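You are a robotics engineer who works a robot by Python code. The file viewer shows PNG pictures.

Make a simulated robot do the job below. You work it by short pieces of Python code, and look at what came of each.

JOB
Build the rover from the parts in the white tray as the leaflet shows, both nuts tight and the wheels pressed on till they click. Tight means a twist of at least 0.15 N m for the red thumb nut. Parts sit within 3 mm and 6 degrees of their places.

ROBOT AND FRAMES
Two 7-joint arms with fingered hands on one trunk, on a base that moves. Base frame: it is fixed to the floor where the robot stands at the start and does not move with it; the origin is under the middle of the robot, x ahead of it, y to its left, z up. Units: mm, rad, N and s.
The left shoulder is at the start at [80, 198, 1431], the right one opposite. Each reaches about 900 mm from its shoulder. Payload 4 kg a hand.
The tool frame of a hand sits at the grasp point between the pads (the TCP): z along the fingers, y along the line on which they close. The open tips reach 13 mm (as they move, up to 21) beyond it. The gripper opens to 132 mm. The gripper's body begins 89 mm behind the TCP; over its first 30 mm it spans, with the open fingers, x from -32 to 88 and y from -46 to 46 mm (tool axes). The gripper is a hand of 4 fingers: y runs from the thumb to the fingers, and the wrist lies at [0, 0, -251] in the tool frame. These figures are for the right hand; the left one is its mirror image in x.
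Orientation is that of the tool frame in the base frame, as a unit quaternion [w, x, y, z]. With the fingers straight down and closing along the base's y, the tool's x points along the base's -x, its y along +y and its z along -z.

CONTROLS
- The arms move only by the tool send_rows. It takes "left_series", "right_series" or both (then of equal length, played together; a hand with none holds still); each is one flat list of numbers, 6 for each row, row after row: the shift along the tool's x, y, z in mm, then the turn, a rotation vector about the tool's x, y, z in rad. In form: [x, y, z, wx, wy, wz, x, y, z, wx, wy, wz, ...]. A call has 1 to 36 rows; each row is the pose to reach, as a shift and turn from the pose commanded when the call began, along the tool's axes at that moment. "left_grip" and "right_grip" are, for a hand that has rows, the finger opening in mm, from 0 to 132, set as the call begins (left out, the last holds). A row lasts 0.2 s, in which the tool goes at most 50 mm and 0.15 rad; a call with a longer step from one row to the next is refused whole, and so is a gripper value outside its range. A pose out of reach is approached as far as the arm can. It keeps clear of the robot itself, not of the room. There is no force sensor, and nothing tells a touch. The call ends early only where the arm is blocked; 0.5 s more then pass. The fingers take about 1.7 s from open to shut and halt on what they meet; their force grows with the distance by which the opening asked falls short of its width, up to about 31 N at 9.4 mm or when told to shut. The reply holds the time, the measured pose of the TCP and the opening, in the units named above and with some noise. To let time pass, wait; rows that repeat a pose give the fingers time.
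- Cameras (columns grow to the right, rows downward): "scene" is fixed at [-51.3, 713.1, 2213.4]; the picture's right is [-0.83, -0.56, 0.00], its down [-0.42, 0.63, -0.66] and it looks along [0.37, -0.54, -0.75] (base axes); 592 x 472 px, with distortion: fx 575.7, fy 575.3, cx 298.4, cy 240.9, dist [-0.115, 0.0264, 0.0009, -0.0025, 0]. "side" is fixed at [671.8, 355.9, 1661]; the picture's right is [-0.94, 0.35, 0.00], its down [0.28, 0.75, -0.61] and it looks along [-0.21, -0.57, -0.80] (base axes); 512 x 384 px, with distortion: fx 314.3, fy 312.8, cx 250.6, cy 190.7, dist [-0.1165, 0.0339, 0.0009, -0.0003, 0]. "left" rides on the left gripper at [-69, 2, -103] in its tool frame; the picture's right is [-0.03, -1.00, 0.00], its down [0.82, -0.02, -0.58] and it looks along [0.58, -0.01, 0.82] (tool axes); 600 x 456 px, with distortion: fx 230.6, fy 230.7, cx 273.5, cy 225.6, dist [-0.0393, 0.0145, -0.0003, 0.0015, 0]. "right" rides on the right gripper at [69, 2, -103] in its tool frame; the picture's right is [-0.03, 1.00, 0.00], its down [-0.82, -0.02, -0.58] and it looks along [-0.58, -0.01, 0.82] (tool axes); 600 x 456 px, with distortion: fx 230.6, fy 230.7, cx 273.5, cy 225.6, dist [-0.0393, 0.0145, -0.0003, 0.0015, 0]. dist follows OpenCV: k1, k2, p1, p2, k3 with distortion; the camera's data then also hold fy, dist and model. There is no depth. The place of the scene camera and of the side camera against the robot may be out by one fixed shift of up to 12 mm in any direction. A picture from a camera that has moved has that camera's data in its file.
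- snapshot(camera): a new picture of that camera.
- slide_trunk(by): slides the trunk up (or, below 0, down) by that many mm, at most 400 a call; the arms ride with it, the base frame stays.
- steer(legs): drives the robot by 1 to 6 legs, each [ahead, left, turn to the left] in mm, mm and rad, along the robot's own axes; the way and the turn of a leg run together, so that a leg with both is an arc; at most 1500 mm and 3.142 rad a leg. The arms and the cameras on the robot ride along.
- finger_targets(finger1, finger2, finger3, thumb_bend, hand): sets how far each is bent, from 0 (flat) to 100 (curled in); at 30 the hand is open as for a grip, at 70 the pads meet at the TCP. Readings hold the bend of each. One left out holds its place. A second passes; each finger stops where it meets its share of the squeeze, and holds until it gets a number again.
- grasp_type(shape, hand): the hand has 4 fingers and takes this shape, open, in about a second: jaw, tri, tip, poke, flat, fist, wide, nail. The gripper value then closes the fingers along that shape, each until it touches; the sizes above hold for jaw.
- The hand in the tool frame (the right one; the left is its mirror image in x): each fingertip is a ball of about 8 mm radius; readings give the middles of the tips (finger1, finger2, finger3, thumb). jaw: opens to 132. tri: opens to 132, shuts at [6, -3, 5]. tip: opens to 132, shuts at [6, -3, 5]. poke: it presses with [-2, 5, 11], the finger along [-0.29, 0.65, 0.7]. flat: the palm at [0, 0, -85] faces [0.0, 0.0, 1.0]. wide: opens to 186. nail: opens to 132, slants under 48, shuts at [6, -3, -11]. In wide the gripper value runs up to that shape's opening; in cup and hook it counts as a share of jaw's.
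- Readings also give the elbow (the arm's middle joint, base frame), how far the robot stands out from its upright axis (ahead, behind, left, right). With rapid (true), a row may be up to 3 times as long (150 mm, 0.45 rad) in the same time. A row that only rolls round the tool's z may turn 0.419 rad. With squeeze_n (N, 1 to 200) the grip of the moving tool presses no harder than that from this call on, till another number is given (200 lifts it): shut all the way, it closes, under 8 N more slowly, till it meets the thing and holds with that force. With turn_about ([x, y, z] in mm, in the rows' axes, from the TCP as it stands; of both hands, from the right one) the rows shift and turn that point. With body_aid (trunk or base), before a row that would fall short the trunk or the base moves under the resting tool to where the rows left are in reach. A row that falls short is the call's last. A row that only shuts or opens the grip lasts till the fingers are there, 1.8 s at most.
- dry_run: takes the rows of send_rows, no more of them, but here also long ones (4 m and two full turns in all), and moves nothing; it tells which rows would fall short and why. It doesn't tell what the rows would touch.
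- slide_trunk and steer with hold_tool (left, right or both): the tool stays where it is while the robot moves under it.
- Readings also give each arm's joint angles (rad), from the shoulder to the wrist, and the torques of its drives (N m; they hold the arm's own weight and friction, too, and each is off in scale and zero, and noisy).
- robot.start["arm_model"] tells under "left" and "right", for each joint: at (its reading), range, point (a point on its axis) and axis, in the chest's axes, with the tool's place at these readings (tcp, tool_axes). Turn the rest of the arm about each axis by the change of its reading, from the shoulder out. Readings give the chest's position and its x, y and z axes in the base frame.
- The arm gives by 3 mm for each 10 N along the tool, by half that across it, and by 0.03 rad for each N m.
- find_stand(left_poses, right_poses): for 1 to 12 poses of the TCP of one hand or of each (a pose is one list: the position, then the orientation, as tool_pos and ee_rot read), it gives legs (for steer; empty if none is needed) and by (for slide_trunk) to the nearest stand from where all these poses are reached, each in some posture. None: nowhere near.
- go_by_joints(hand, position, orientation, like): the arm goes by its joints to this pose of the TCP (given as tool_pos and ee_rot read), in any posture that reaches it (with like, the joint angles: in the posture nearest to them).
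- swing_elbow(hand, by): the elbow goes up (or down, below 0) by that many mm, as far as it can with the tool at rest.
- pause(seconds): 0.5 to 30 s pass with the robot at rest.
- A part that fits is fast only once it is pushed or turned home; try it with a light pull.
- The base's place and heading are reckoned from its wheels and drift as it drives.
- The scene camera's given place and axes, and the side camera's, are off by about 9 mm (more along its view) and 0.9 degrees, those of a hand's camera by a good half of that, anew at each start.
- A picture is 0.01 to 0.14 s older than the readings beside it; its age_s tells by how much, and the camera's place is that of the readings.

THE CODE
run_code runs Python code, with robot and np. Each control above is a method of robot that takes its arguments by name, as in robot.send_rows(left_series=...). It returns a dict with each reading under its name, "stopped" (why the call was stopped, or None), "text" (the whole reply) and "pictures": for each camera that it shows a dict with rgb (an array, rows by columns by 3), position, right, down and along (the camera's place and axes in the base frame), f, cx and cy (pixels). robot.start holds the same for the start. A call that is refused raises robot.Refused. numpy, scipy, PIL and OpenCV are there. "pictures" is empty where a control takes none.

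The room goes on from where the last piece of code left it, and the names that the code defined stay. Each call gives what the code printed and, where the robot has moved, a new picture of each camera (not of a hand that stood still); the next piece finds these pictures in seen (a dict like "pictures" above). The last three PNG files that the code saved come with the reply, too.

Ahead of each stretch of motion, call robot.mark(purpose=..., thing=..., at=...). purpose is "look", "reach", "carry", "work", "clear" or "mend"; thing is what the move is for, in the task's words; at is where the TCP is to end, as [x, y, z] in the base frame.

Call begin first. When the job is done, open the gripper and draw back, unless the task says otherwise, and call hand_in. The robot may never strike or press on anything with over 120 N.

Request:
begin()

```text
The code runs in /workdir/runs/start0.
time: 0.0
left_tool_pos: [613.0, 165.6, 1022.3]
left_ee_rot: [-0.001, 0.0, 1.0, 0.0]
left_opening: 131.8
left_shape: jaw
left_bend: [30.0, 30.0, 30.0, 30.0]
left_fingertips: [[-18.5, 74.0, 4.6], [17.7, 73.8, 4.4], [19.0, -74.2, 4.9], [-18.0, -74.4, 4.7]]
left_joint angles: [-0.061, 0.431, 0.562, 0.89, 2.225, 2.409, -2.428]
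left_joint torques: [0.29, 16.77, 12.48, 6.84, -0.02, -0.04, -0.17]
left_elbow: [309.5, 186.8, 1213.6]
right_tool_pos: [359.3, -285.6, 1023.8]
right_ee_rot: [-0.001, 0.0, 1.0, 0.001]
right_opening: 131.9
right_shape: jaw
right_bend: [30.0, 30.0, 30.0, 30.0]
right_fingertips: [[17.5, 73.9, 4.6], [-17.9, 73.2, 5.2], [-17.7, -74.4, 4.5], [17.8, -73.9, 5.5]]
right_joint angles: [0.305, -0.689, 1.171, 1.564, 1.902, 2.801, 0.026]
right_joint torques: [-0.53, 4.46, 8.9, 5.85, -0.07, -0.11, -0.03]
right_elbow: [81.4, -195.4, 1168.6]
trunk travel left (down, up): [-840.0, 0.0]
robot x, y, heading: [-0.7, -0.4, -0.001]
stands out: [708.0, 275.0, 275.0, 368.0]
chest position: [2.8, -0.9, 1430.4]
chest axes: [[1.0, 0.0, -0.0021], [0.0, 1.0, 0.0002], [0.0021, -0.0002, 1.0]]
at 0 s; pictures: scene, right, left, side
```

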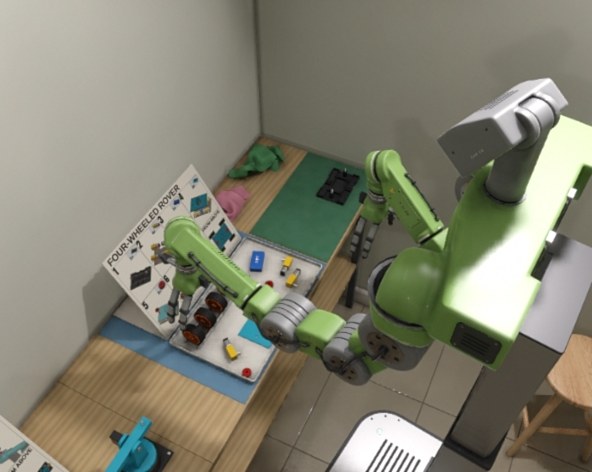

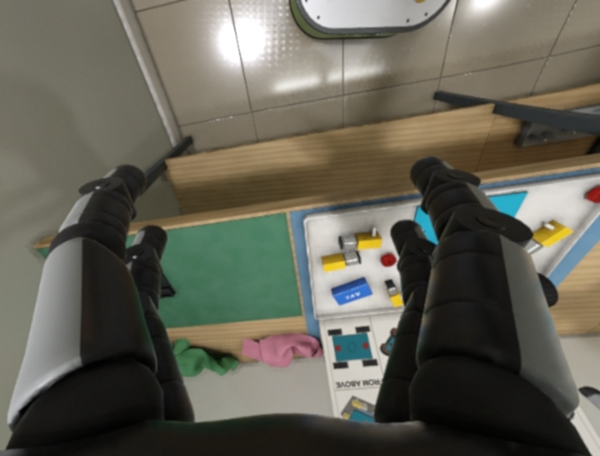

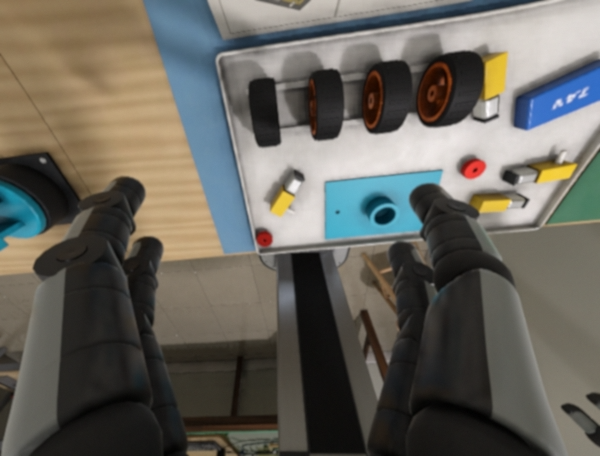

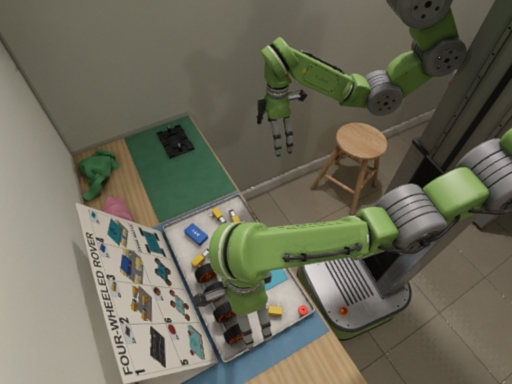

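```python
import numpy as np, cv2, os, json
from PIL import Image
print(os.getcwd())
st=robot.start
print(st.keys())
for k,v in st['pictures'].items():
    print(k,{a:(b if a!='rgb' else b.shape) for a,b in v.items()})
print(st['arm_model'])
def crop(rgb,box,s,name):
    im=Image.fromarray(rgb).crop(box)
    im=im.resize((int(im.width*s),int(im.height*s)),Image.LANCZOS); im.save(name); return im
P=st['pictures']
crop(P['side']['rgb'],(60,184,260,384),5,'a.png')
crop(P['scene']['rgb'],(90,140,380,410),4,'b.png')
```

```text
/workdir/runs/start0
dict_keys(['stopped', 'text', 'time', 'left_tool_pos', 'left_ee_rot', 'left_opening', 'left_shape', 'left_bend', 'left_fingertips', 'left_joint angles', 'left_joint torques', 'left_elbow', 'right_tool_pos', 'right_ee_rot', 'right_opening', 'right_shape', 'right_bend', 'right_fingertips', 'right_joint angles', 'right_joint torques', 'right_elbow', 'trunk travel left (down, up)', 'robot x, y, heading', 'stands out', 'chest position', 'chest axes', 'pictures', 'arm_model'])
scene {'position': array([ -51.3,  713.1, 2213.4]), 'right': array([-0.8297, -0.5582,  0.    ]), 'down': array([-0.4213,  0.6262, -0.6561]), 'along': array([ 0.3662, -0.5444, -0.7547]), 'f': 575.7, 'cx': 298.4, 'cy': 240.9, 'fy': 575.3, 'dist': array([-0.115 ,  0.0264,  0.0009, -0.0025,  0.    ]), 'model': 'radial', 'age_s': 0.055, 'rgb': (472, 592, 3)}
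right {'position': array([ 290.6, -283.4, 1126.6]), 'right': array([ 2.510e-02,  9.997e-01, -7.000e-04]), 'down': array([ 0.8158, -0.0201,  0.578 ]), 'along': array([ 0.5778, -0.0151, -0.8161]), 'f': 230.6, 'cx': 273.5, 'cy': 225.6, 'fy': 230.7, 'dist': array([-0.0393,  0.0145, -0.0003,  0.0015,  0.    ]), 'model': 'radial', 'age_s': 0.035, 'rgb': (456, 600, 3)}
left {'position': array([ 683.5,  167.8, 1126.6]), 'right': array([ 0.0254, -0.9997, -0.0014]), 'down': array([-0.815 , -0.0215,  0.579 ]), 'along': array([-0.5788, -0.0134, -0.8154]), 'f': 230.6, 'cx': 273.5, 'cy': 225.6, 'fy': 230.7, 'dist': array([-0.0393,  0.0145, -0.0003,  0.0015,  0.    ]), 'model': 'radial', 'age_s': 0.053, 'rgb': (456, 600, 3)}
side {'position': array([ 671.8,  355.9, 1661. ]), 'right': array([-0.9376,  0.3476,  0.    ]), 'down': array([ 0.2766,  0.7462, -0.6055]), 'along': array([-0.2105, -0.5677, -0.7958]), 'f': 314.3, 'cx': 250.6, 'cy': 190.7, 'fy': 312.8, 'dist': array([-0.1165,  0.0339,  0.0009, -0.0003,  0.    ]), 'model': 'radial', 'age_s': 0.035, 'rgb': (384, 512, 3)}
{'left': {'at': [-0.06039, 0.43179, 0.56252, 0.89012, 2.22477, 2.40943, -2.42723], 'range': [[-1.8675, 1.8675], [-1.15192, 2.16421], [-0.45379, 1.65806], [0.03491, 2.56563], [-2.86234, 2.86234], [-2.86234, 2.86234], [-3.00197, 3.00197]], 'point': [[76.7, 197.9, 100.3], [76.9, 197.9, 0.3], [147.4, 193.6, -152.1], [307.7, 183.9, -213.1], [411.5, 177.6, -217.0], [608.4, 165.7, -152.6], [608.6, 165.7, -222.6]], 'axis': [[-0.0021, 0.0002, 1.0], [-0.0604, -0.9982, 0.0001], [-0.0604, -0.9982, 0.0001], [-0.0604, -0.9982, 0.0001], [-0.9488, 0.0573, -0.3106], [-0.6559, 0.5675, 0.4978], [-0.0033, 0.0003, 1.0]], 'slides': [False, False, False, False, False, False, False], 'tcp': [609.2, 165.7, -403.9], 'tool_axes': [[-1.0, 0.0001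, -0.0033], [0.0001, 1.0, -0.0003], [0.0033, -0.0003, -1.0]]}, 'right': {'at': [0.30578, -0.68923, 1.17094, 1.56416, 1.90276, 2.80056, 0.02583], 'range': [[-1.8675, 1.8675], [-1.15192, 2.16421], [-0.45379, 1.65806], [0.03491, 2.56563], [-2.86234, 2.86234], [-2.86234, 2.86234], [-3.00197, 3.00197]], 'point': [[76.7, -197.2, 100.4], [76.9, -197.2, 0.4], [-24.6, -165.1, -129.5], [80.3, -198.1, -261.4], [178.8, -229.2, -248.5], [354.5, -284.7, -153.2], [354.8, -284.8, -223.2]], 'axis': [[0.0021, -0.0002, -1.0], [-0.301, -0.9536, -0.0004], [-0.301, -0.9536, -0.0004], [-0.301, -0.9536, -0.0004], [0.847, -0.2675, 0.4594], [0.8673, 0.0224, -0.4973], [0.0033, -0.0002, -1.0]], 'slides': [False, False, False, False, False, False, False], 'tcp': [355.4, -284.8, -404.6], 'tool_axes': [[-1.0, -0.0001, -0.0033], [-0.0001, 1.0, -0.0002], [0.0033, -0.0002, -1.0]]}}
at 0 s; pictures: a.png, b.png
```

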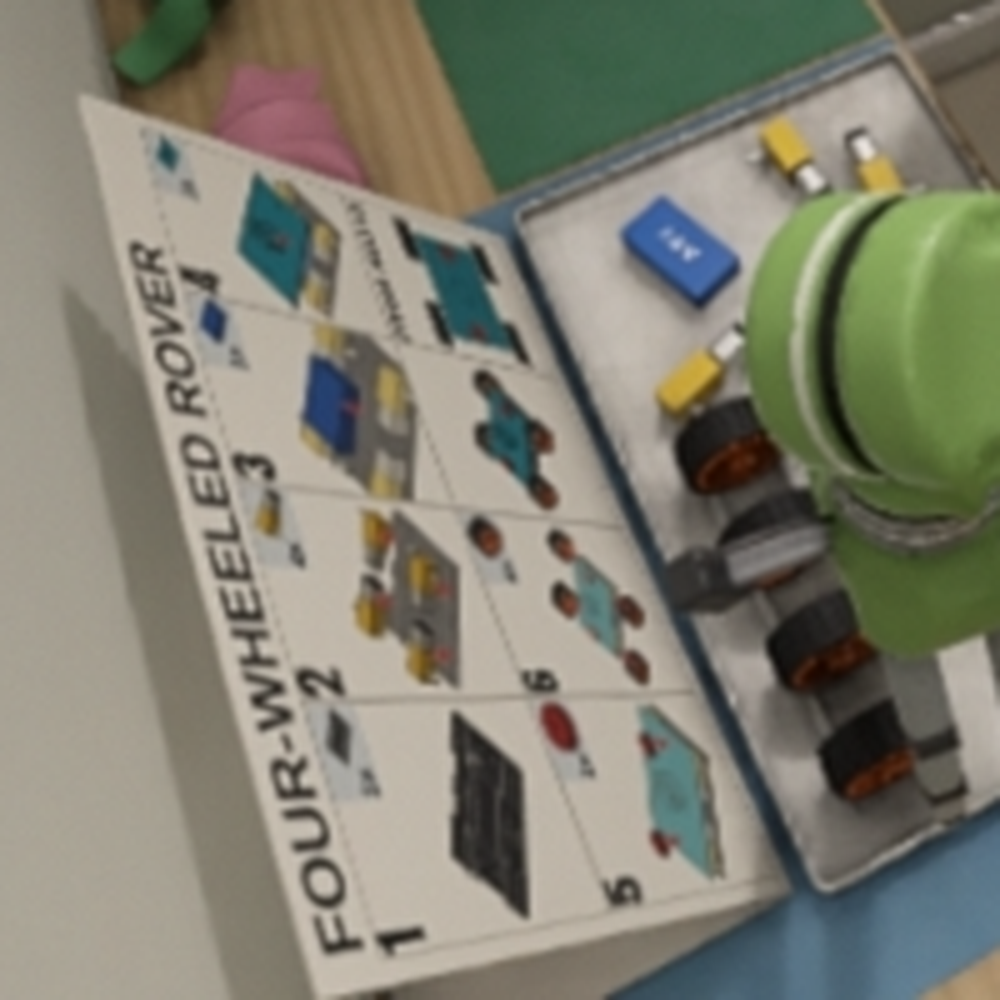

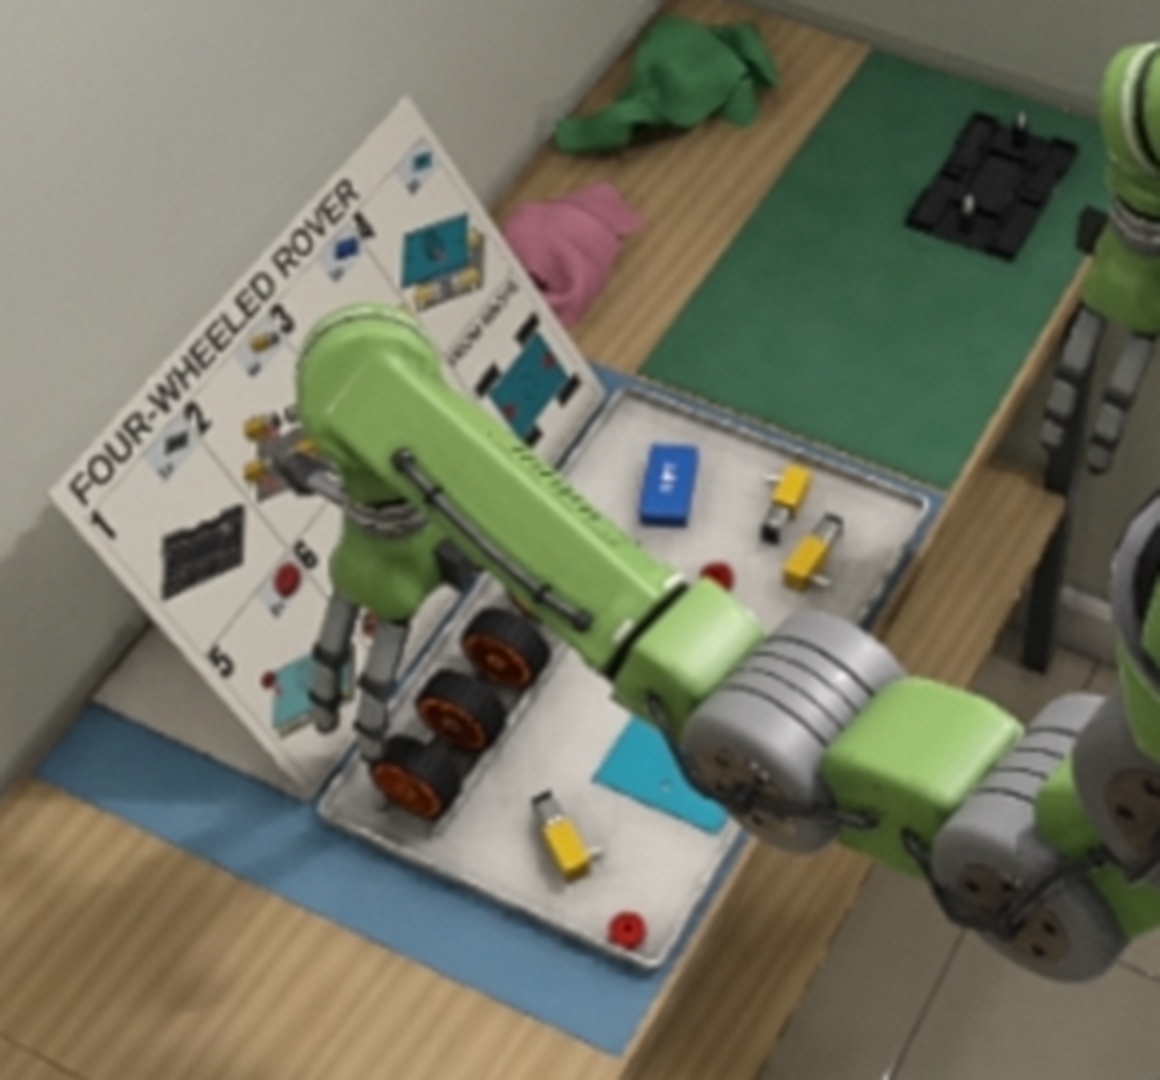

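```python
from scipy.spatial.transform import Rotation as Rot
from scipy.optimize import least_squares
def K(c): return np.array([[c['f'],0,c['cx']],[0,c.get('fy',c['f']),c['cy']],[0,0,1.]])
def Rc(c): return np.array([c['right'],c['down'],c['along']],float)
def proj(c,p):
    p=np.atleast_2d(np.array(p,float)); q=(p-c['position'])@Rc(c).T
    x=q[:,0]/q[:,2]; y=q[:,1]/q[:,2]; k1,k2,p1,p2,k3=c['dist']; r2=x*x+y*y
    rad=1+k1*r2+k2*r2**2+k3*r2**3
    xd=x*rad+2*p1*x*y+p2*(r2+2*x*x); yd=y*rad+p1*(r2+2*y*y)+2*p2*x*y
    return np.stack([c['f']*xd+c['cx'],c['fy']*yd+c['cy']],1)
def ray(c,uv):
    uv=np.array(uv,float).reshape(-1,1,2)
    n=cv2.undistortPointsIter(uv,K(c),np.array(c['dist'],float),None,None,(cv2.TERM_CRITERIA_COUNT|cv2.TERM_CRITERIA_EPS,60,1e-10)).reshape(-1,2)
    d=np.c_[n,np.ones(len(n))]@Rc(c); return d/np.linalg.norm(d,axis=1,keepdims=True)
def onz(c,uv,z):
    d=ray(c,uv); t=(z-c['position'][2])/d[:,2]; r=c['position']+d*t[:,None]
    return r[0] if len(r)==1 else r
def tri(obs):
    A=np.zeros((3,3));b=np.zeros(3)
    for c,uv in obs:
        d=ray(c,uv)[0]; M=np.eye(3)-np.outer(d,d); A+=M; b+=M@c['position']
    p=np.linalg.solve(A,b)
    return p,[np.round(proj(c,p)[0]-np.array(uv),1) for c,uv in obs]
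def avg(cam,n=6):
    ims=[];cs=[]
    for i in range(n):
        r=robot.snapshot(camera=cam); c=r['pictures'][cam]; ims.append(c['rgb'].astype(float)); cs.append(c)
    c=dict(c); c['rgb']=np.clip(np.mean(ims,0)+.5,0,255).astype(np.uint8)
    for k in ['position','right','down','along']: c[k]=np.mean([x[k] for x in cs],0)
    return c
def zoom(c,box,s,name,gamma=1.0,grid=20):
    rgb=c['rgb']
    if gamma!=1: rgb=(255*(rgb/255.)**gamma).astype(np.uint8)
    x0,y0,x1,y1=box
    im=np.array(Image.fromarray(rgb).crop(box).resize((int((x1-x0)*s),int((y1-y0)*s)),Image.BICUBIC))
    if grid:
        for x in range((x0//grid+1)*grid,x1,grid):
            X=int((x-x0+.5)*s); cv2.line(im,(X,0),(X,8),(255,255,0),1); cv2.putText(im,str(x),(X-12,20),0,.38,(255,255,0),1)
        for y in range((y0//grid+1)*grid,y1,grid):
            Y=int((y-y0+.5)*s); cv2.line(im,(0,Y),(8,Y),(255,255,0),1); cv2.putText(im,str(y),(10,Y+4),0,.38,(255,255,0),1)
    if name: Image.fromarray(im).save(name)
    return im
def ortho(c,z,xr,yr,s,name=None,gamma=1.0,grid=20):
    # top view: picture up = +x, picture left = +y
    xs=np.arange(xr[1],xr[0],-1/s); ys=np.arange(yr[1],yr[0],-1/s)
    X,Y=np.meshgrid(xs,ys,indexing='ij')
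    uv=proj(c,np.c_[X.ravel(),Y.ravel(),np.full(X.size,z)]).astype(np.float32).reshape(*X.shape,2)
    rgb=c['rgb']
    if gamma!=1: rgb=(255*(rgb/255.)**gamma).astype(np.uint8)
    im=cv2.remap(rgb,uv[...,0],uv[...,1],cv2.INTER_CUBIC)
    if grid:
        for x in range(int(np.ceil(xr[0]/grid)*grid),int(xr[1]),grid):
            r=int((xr[1]-x)*s); cv2.line(im,(0,r),(8,r),(255,255,0),1); cv2.putText(im,str(x),(10,r+4),0,.38,(255,255,0),1)
        for y in range(int(np.ceil(yr[0]/grid)*grid),int(yr[1]),grid):
            r=int((yr[1]-y)*s); cv2.line(im,(r,0),(r,8),(255,255,0),1); cv2.putText(im,str(y),(r-14,20),0,.38,(255,255,0),1)
    if name: Image.fromarray(im).save(name)
    return im
S0={k:avg(k,8) for k in ['scene','side','left','right']}
zoom(S0['left'],(200,0,600,270),3,'a.png')
zoom(S0['right'],(280,170,600,440),4,'b.png')
zoom(S0['side'],(140,110,340,370),4,'c.png')
print(robot.snapshot(camera='side')['text'])
```

```text
taken
at 0 s; pictures: a.png, b.png, c.png
```

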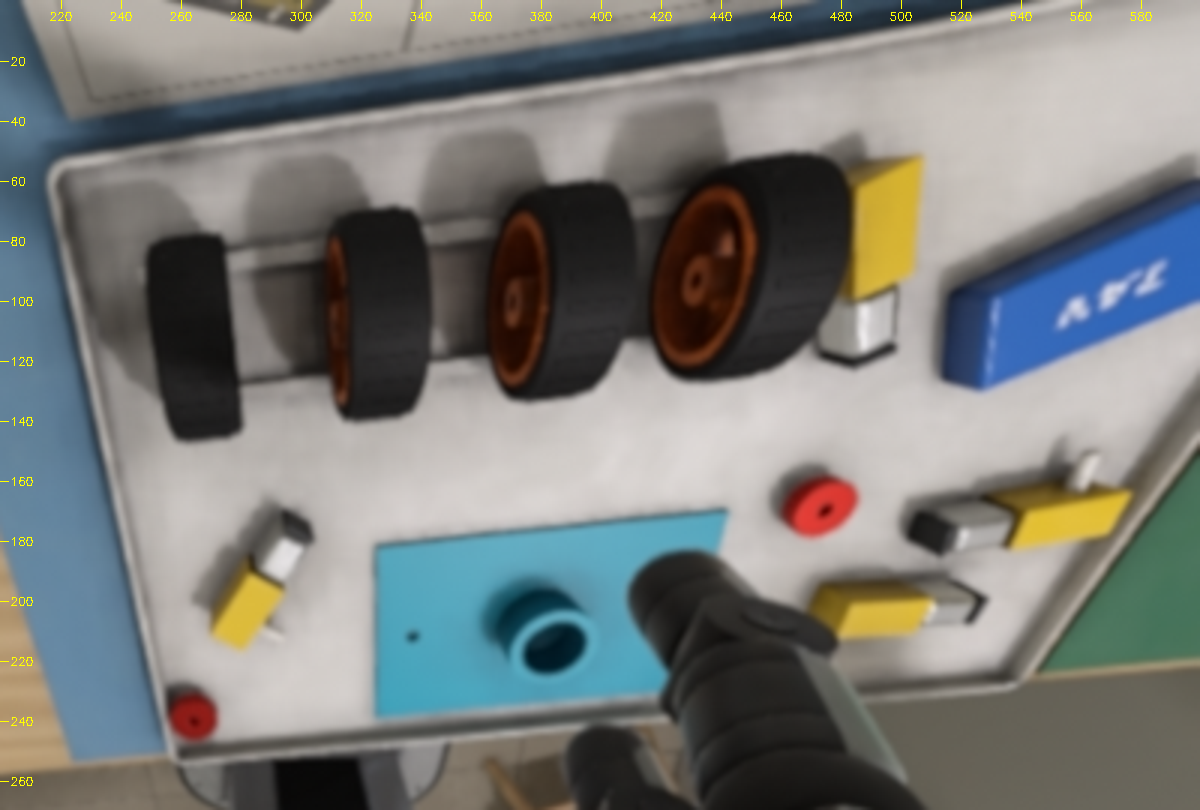

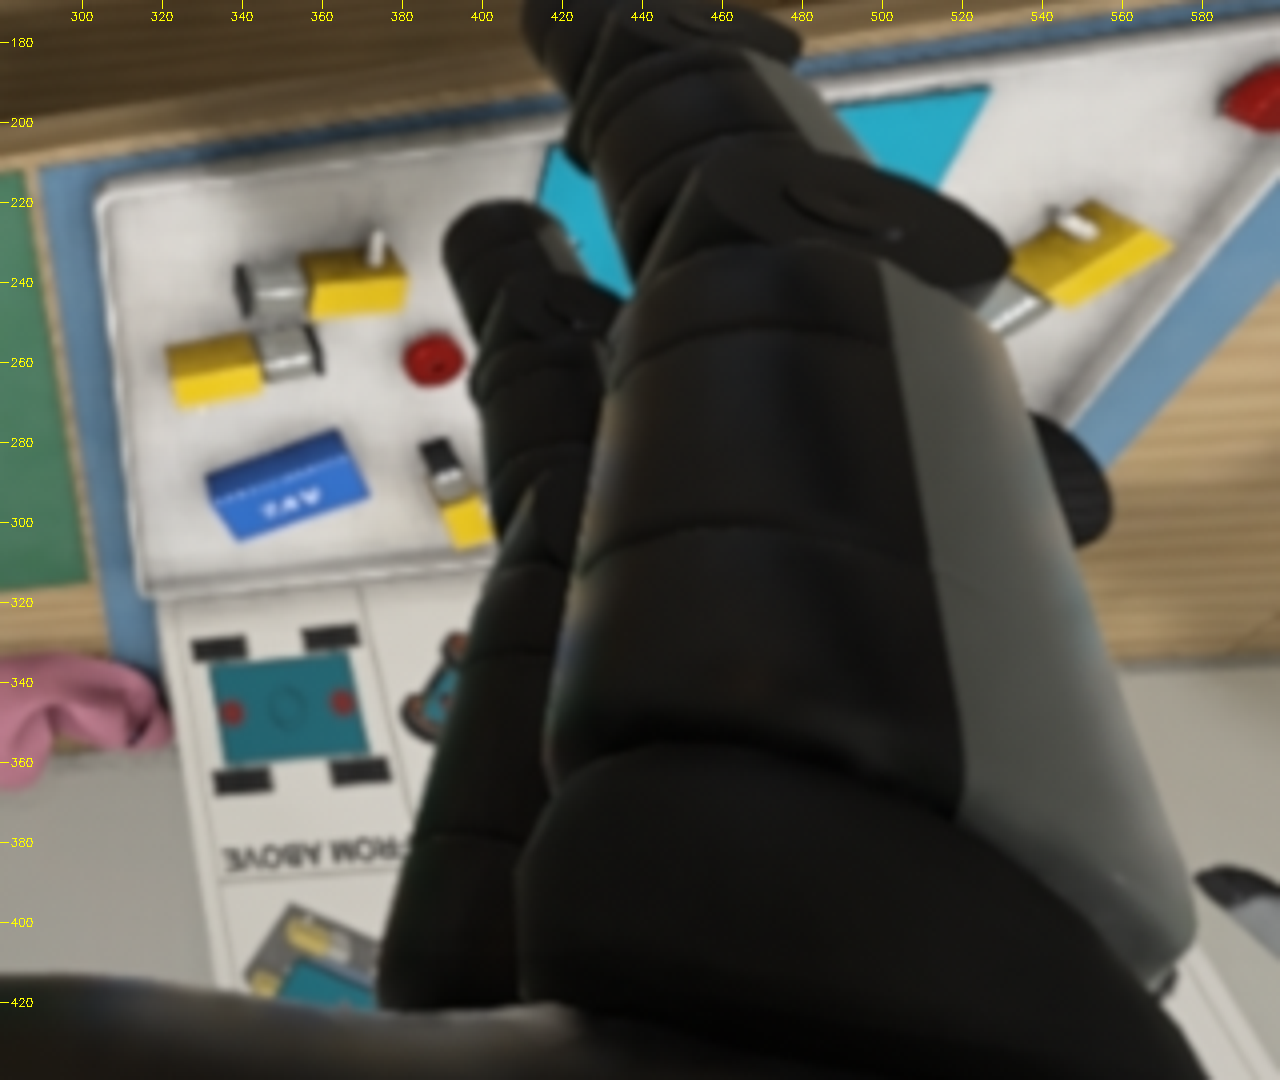

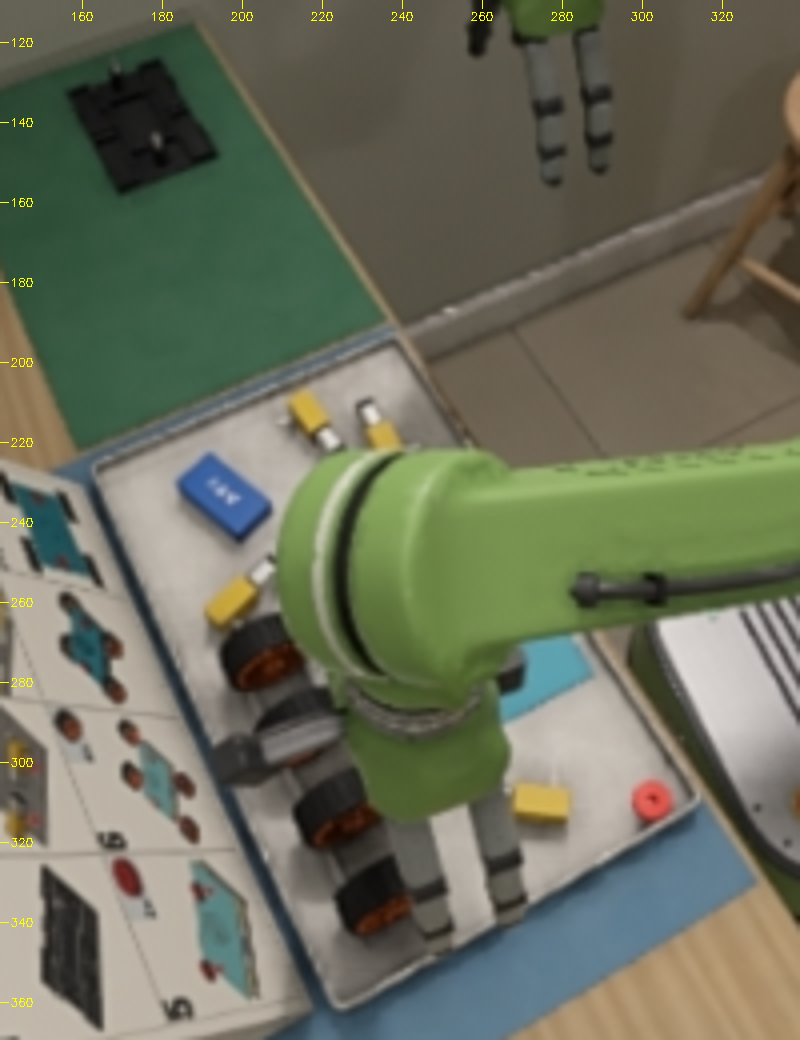

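```python
L,R_,Sd,Sc=S0['left'],S0['right'],S0['side'],S0['scene']
print('nutA',tri([(L,(264.5,239.5)),(Sd,(302.7,309.3)),(Sc,(246.3,371.5))]))
print('nutB',tri([(L,(474.8,169.8)),(R_,(389,261))]))
print('deck c',tri([(L,(325.2,238.5)),(R_,(527.3,191)),(Sd,(287.5,278.7)),(Sc,(270,347))]))
print('deck c',tri([(L,(325.2,238.5)),(R_,(527.3,191))]))
print('batt c',tri([(L,(527.3,129.3)),(R_,(364.5,277))]))
print('stud',tri([(Sd,(178.5,143)),(Sc,(90+969/4-.5,140+198/4-.5))]))
print('stud2',tri([(Sd,(168.3,125.5)),(Sc,(90+1021/4-.5,140+116/4-.5))]))
print('ch corner',tri([(Sd,(169.3,158)),(Sc,(90+906/4-.5,140+223/4-.5))]))
print('ch corner',tri([(Sd,(194,148.3)),(Sc,(90+1012/4-.5,140+260/4-.5))]))
print('mat corner',tri([(Sd,(158.7,222.5)),(Sc,(90+638/4-.5,140+373/4-.5)),(R_,(301.5,315))]))
print('mat corner',tri([(Sd,(236,190)),(Sc,(90+943/4-.5,140+485/4-.5)),(R_,(285.5,212.5))]))
```

```text
nutA (array([466.42433943, 181.63338778, 854.02235529]), [array([-3.6, -1.4]), array([-0.2, -0.5]), array([ 1.5, -1. ])])
nutB (array([575.54598944, -94.68912154, 841.95802216]), [array([-3.8,  1.7]), array([-1.7,  1.8])])
deck c (array([458.31950684,  82.85436674, 832.98169711]), [array([-2.2, -3.4]), array([-1.2,  7.1]), array([ 1.2, -2. ]), array([2.4, 2. ])])
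deck c (array([448.46381986,  78.30805376, 830.9093121 ]), [array([-0.6,  0.7]), array([-1.4,  0.5])])
batt c (array([ 623.67303843, -128.076539  ,  839.03090734]), [array([-10.3,   4.3]), array([-2.6,  3.8])])
stud (array([ 631.99336997, -501.37331449,  875.66541149]), [array([-0.4, -0.8]), array([-0.2,  0.9])])
stud2 (array([ 648.93362922, -615.09791548,  873.0554018 ]), [array([-0.6, -1. ]), array([-0.1,  1.2])])
ch corner (array([ 678.17026099, -476.69594557,  839.90496319]), [array([-0.5, -1. ]), array([-0.3,  1.1])])
ch corner (array([ 581.77065938, -491.54765389,  839.35784465]), [array([-0.3, -0.6]), array([-0.2,  0.7])])
mat corner (array([ 770.20972998, -230.53660034,  816.17544658]), [array([-1.6,  0. ]), array([1.7, 1.9]), array([0.2, 1.8])])
mat corner (array([ 497.16107203, -268.75337154,  815.80082273]), [array([-1.2, -0.1]), array([3., 3.]), array([0.4, 6. ])])
at 0 s; pictures: none, as the robot has not moved
```

```python
ortho(Sc,825,(380,950),(-760,320),1.2,'a.png',grid=50)
ortho(L,835,(400,780),(-280,260),2.2,'b.png',grid=50)
a=ortho(Sc,835,(540,740),(-680,-440),3,None,gamma=.55);b=ortho(Sd,835,(540,740),(-680,-440),3,None,gamma=.55)
Image.fromarray(np.hstack([a,b])).save('c.png')
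```

```text
at 0 s; pictures: a.png, b.png, c.png
```

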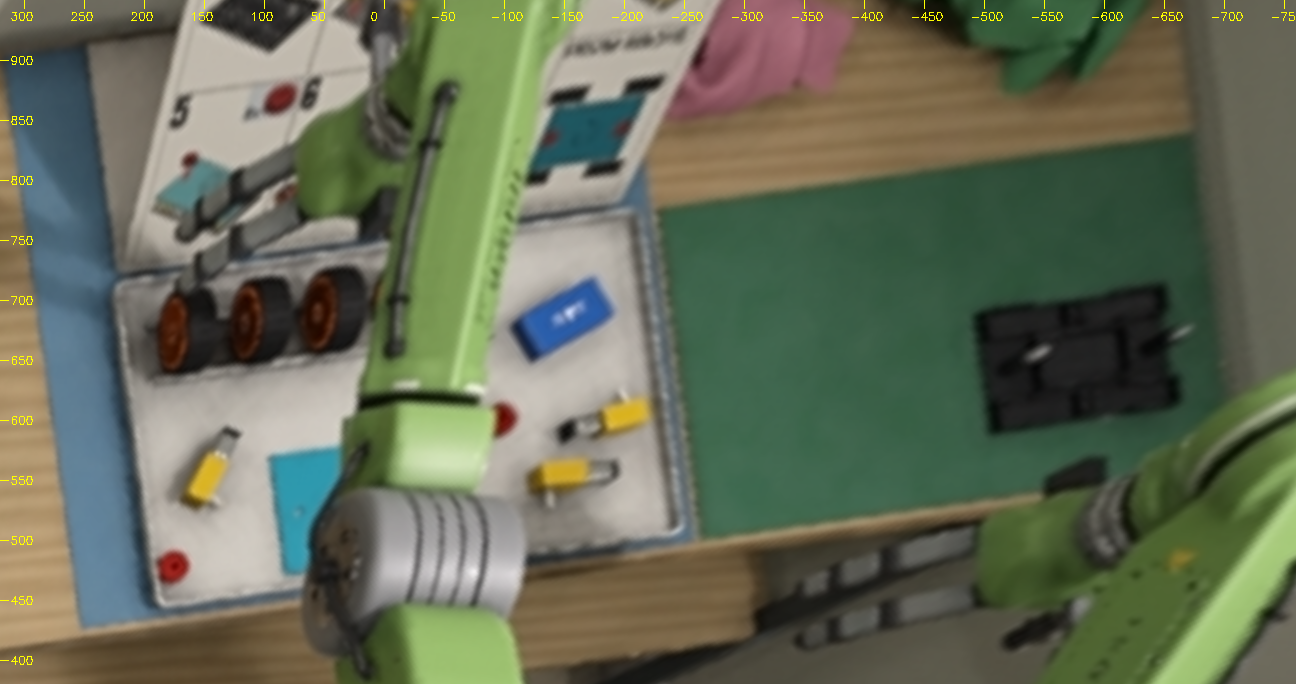

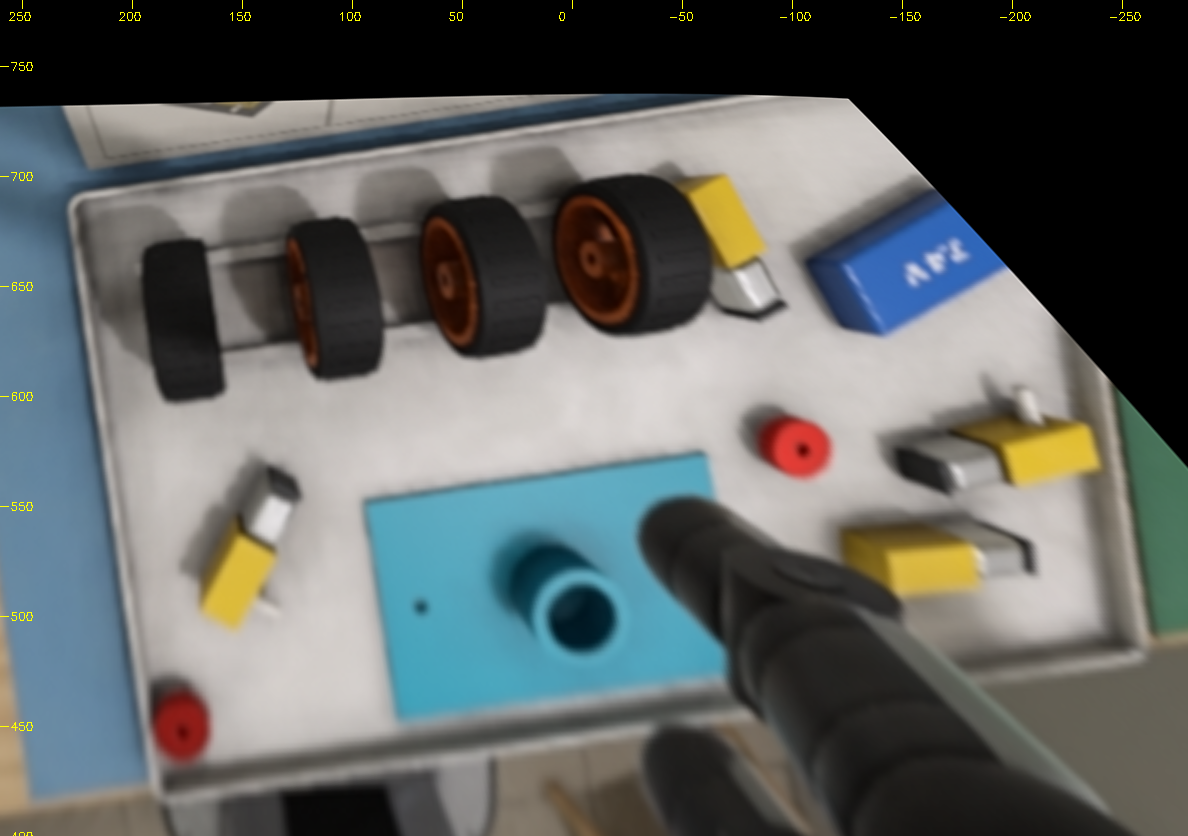

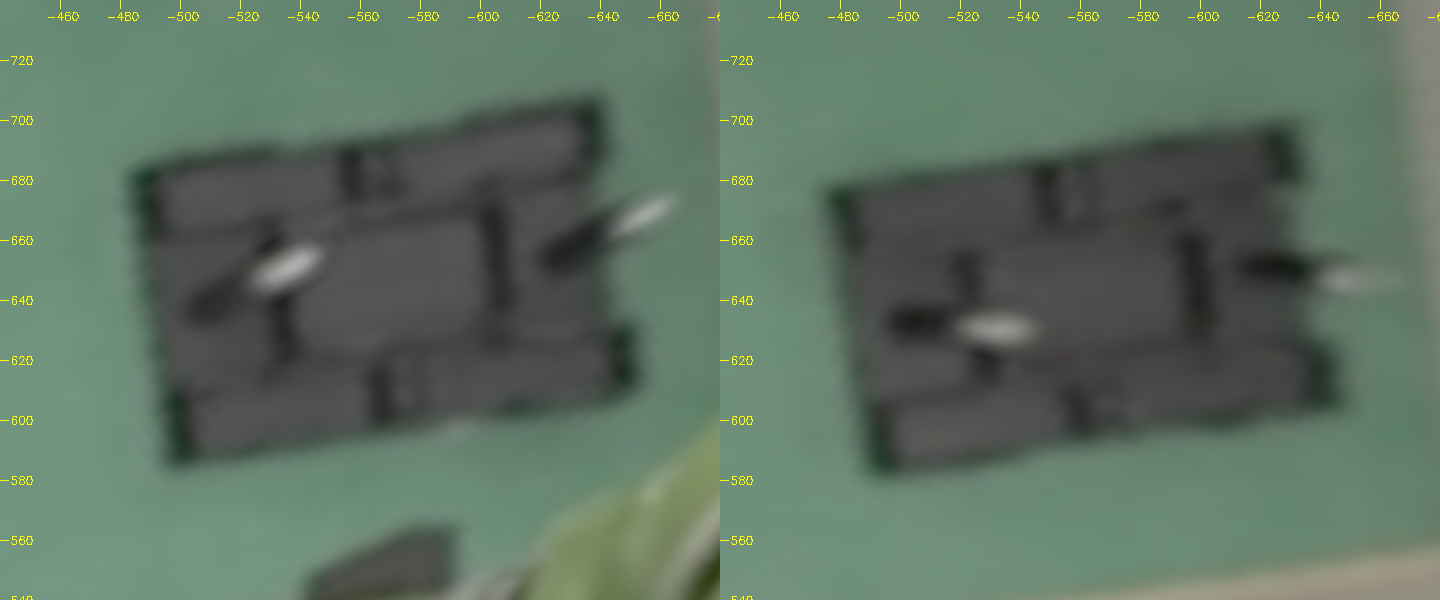

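```python
Sd=avg('side',20); Sc=avg('scene',20)
# leaflet corners
TL=tri([(Sd,(122.5,383.5)),(Sc,(102,262.5))]); TR=tri([(Sd,(75.5,202.5)),(Sc,(191,163.5))]); BL=tri([(Sd,(217.5,361.5)),(Sc,(167,339.5))]); BR=tri([(Sd,(157.5,228)),(Sc,(241,238.5))])
for t in (TL,TR,BL,BR): print(t)
def rect(c,o,ex,ey,w,h,s):
    U,V=np.meshgrid(np.arange(0,w,1/s),np.arange(0,h,1/s))
    p=o+U[...,None]*ex+V[...,None]*ey
    uv=proj(c,p.reshape(-1,3)).astype(np.float32).reshape(*U.shape,2)
    return cv2.remap(c['rgb'],uv[...,0],uv[...,1],cv2.INTER_LANCZOS4)
ex=TR[0]-TL[0]; w=np.linalg.norm(ex); ex/=w; ey=BL[0]-TL[0]; ey-=ex*(ey@ex); h=np.linalg.norm(ey); ey/=h
print(w,h,ex,ey)
im=rect(Sd,TL[0]-10*ex-10*ey,ex,ey,w+20,h+20,3.4); 
im=cv2.addWeighted(im,1.8,cv2.GaussianBlur(im,(0,0),5),-.8,0)
Image.fromarray(im).save('a.png')
im=rect(Sc,TL[0]-10*ex-10*ey,ex,ey,w+20,h+20,3.4); 
im=cv2.addWeighted(im,1.8,cv2.GaussianBlur(im,(0,0),5),-.8,0)
Image.fromarray(im).save('b.png')
```

```text
(array([ 843.31560211,  251.18531811, 1117.28229917]), [array([-0.1,  0.4]), array([ 0.2, -0.1])])
(array([ 904.65175818, -150.30574294, 1108.33309504]), [array([-1.2, -2.2]), array([-0.4,  1.9])])
(array([706.68825573, 227.79196121, 853.14918198]), [array([-0. ,  1.3]), array([ 0.9, -0.6])])
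(array([ 768.47857903, -183.74545843,  848.14797403]), [array([0.4, 1.3]), array([ 0.6, -1.1])])
406.24781155512443 298.1803698210804 [ 0.15098212 -0.98829101 -0.02202893] [-0.46241128 -0.0509119  -0.88520268]
at 0 s; pictures: a.png, b.png
```

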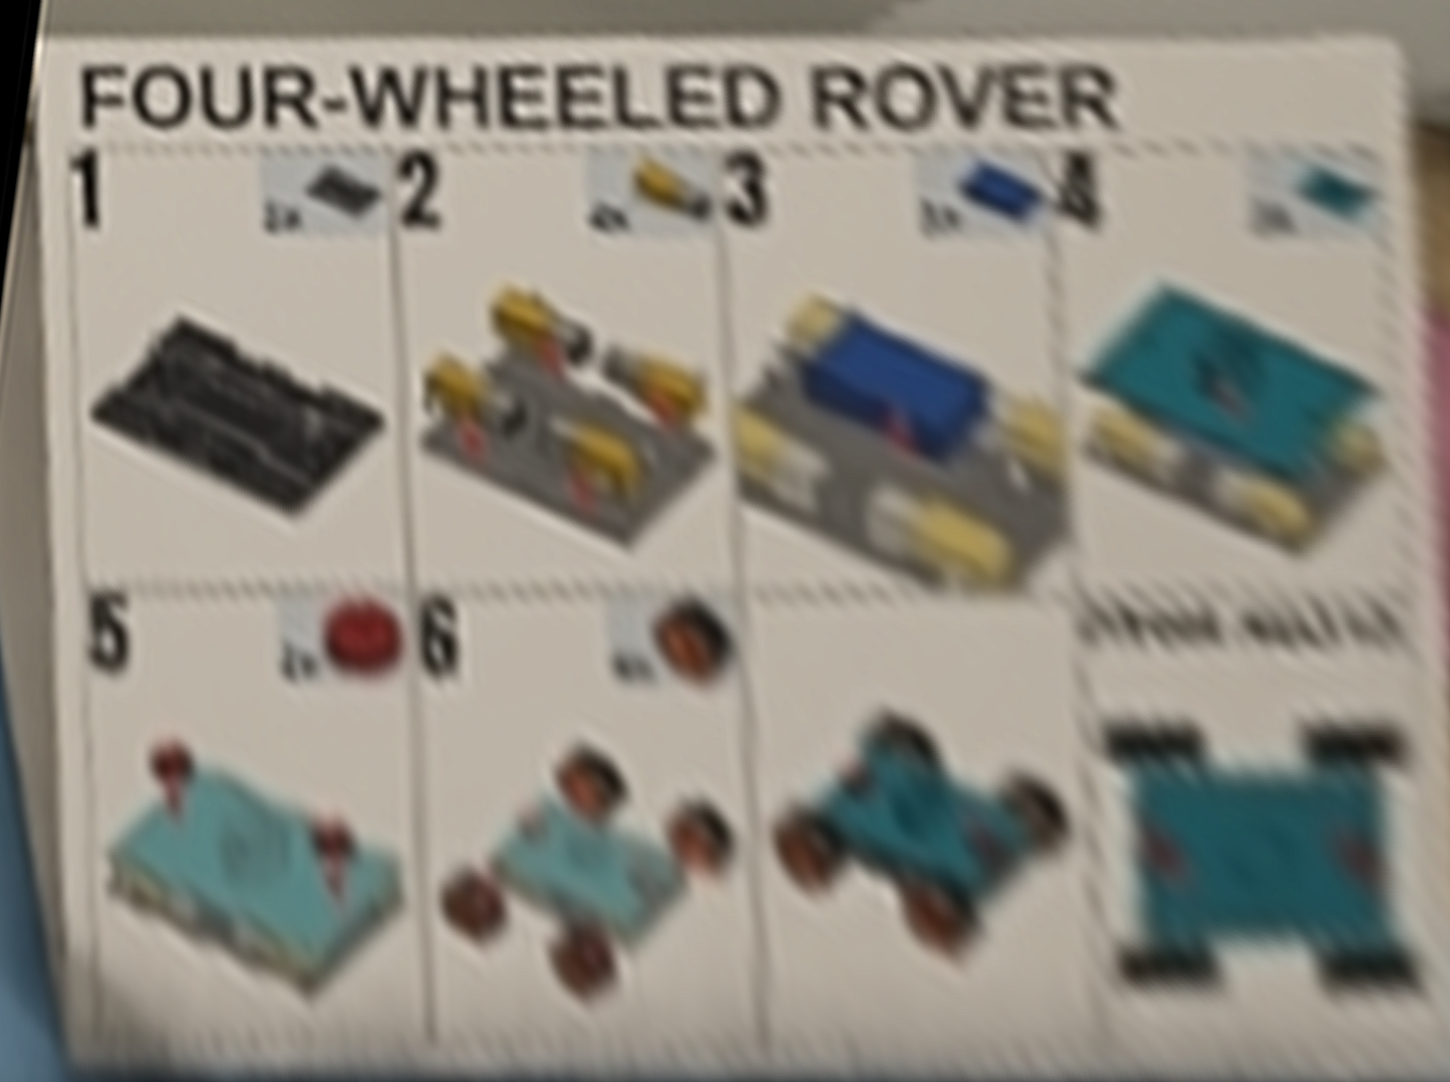

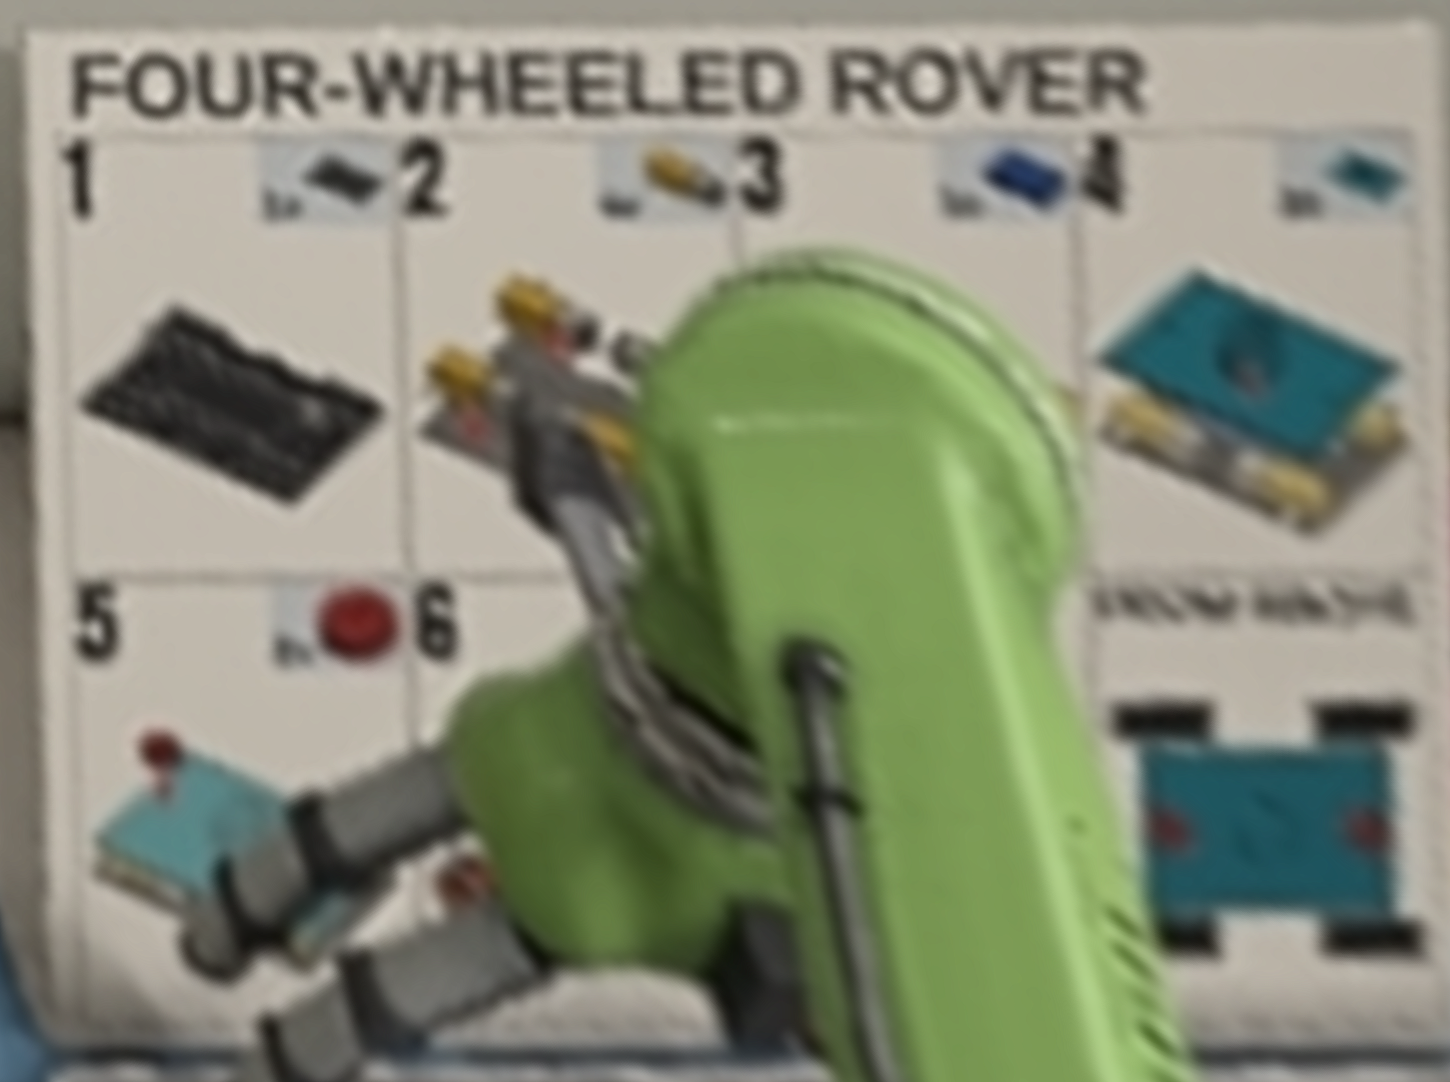

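```python
import time
print('mat corner',tri([(Sd,(158.7,222.5)),(Sc,(90+638/4-.5,140+373/4-.5))]))
print('mat corner',tri([(Sd,(236,190)),(Sc,(90+943/4-.5,140+485/4-.5))]))
print('mat far',tri([(Sd,(125.5,137.5)),(Sc,(90+870/4-.5,140+48/4-.5))]))
print('shelf',tri([(R_,(166,160)),(Sc,(356,265))]))
print('base front',onz(R_,(370,38),200),onz(R_,(370,38),100))
print('leg foot',onz(R_,(190,139),0),onz(R_,(437,95),0), onz(Sc,(349,306),0))
print('wall foot',onz(R_,(178,148),0),onz(R_,(130,5),0),onz(Sd,(250,194),0),onz(Sd,(330,165),0))
print('table end',onz(Sc,(262,136),825),onz(Sc,(360,166),825),onz(Sd,(188,114),825),onz(Sd,(75,153),825),onz(R_,(32,246),825))
zoom(Sd,(180,195,260,275),12,'a.png',grid=10)
zoom(R_,(310,215,430,315),9,'b.png',grid=10)
zoom(R_,(0,0,600,456),2,'c.png',gamma=.6,grid=50)
```

```text
mat corner (array([ 762.47860412, -212.54784291,  843.86533477]), [array([-0.2, -0.7]), array([-0.3,  0.7])])
mat corner (array([ 499.19684394, -250.14999252,  843.8259038 ]), [array([-0.3, -0.9]), array([-0.4,  0.9])])
mat far (array([ 817.73356827, -633.66332097,  854.24303357]), [array([-0.9, -1.4]), array([-0.1,  1.7])])
shelf (array([ 586.96367256, -695.51723525,  289.98528045]), [array([0.6, 3.7]), array([2.5, 1.9])])
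base front [226.83603807  22.31972274 200.        ] [219.95453991  55.31343337 100.        ]
leg foot [ 572.63510539 -690.23539277    0.        ] [412.66710358 420.50363699   0.        ] [ 603.41620345 -681.97587183    0.        ]
wall foot [ 613.10196405 -759.05980804    0.        ] [  94.83168474 -802.30456792    0.        ] [ 2.45689448e+02 -8.04646340e+02 -2.27373675e-13] [-3.80488288e+02 -8.49350996e+02 -2.27373675e-13]
table end [1033.92971956 -651.61024393  825.        ] [ 637.97553374 -711.34929023  825.        ] [ 554.97264885 -710.00025496  825.        ] [1018.45136293 -646.2017571   825.        ] [ 537.93923779 -717.5208563   825.        ]
at 0 s; pictures: a.png, b.png, c.png
```

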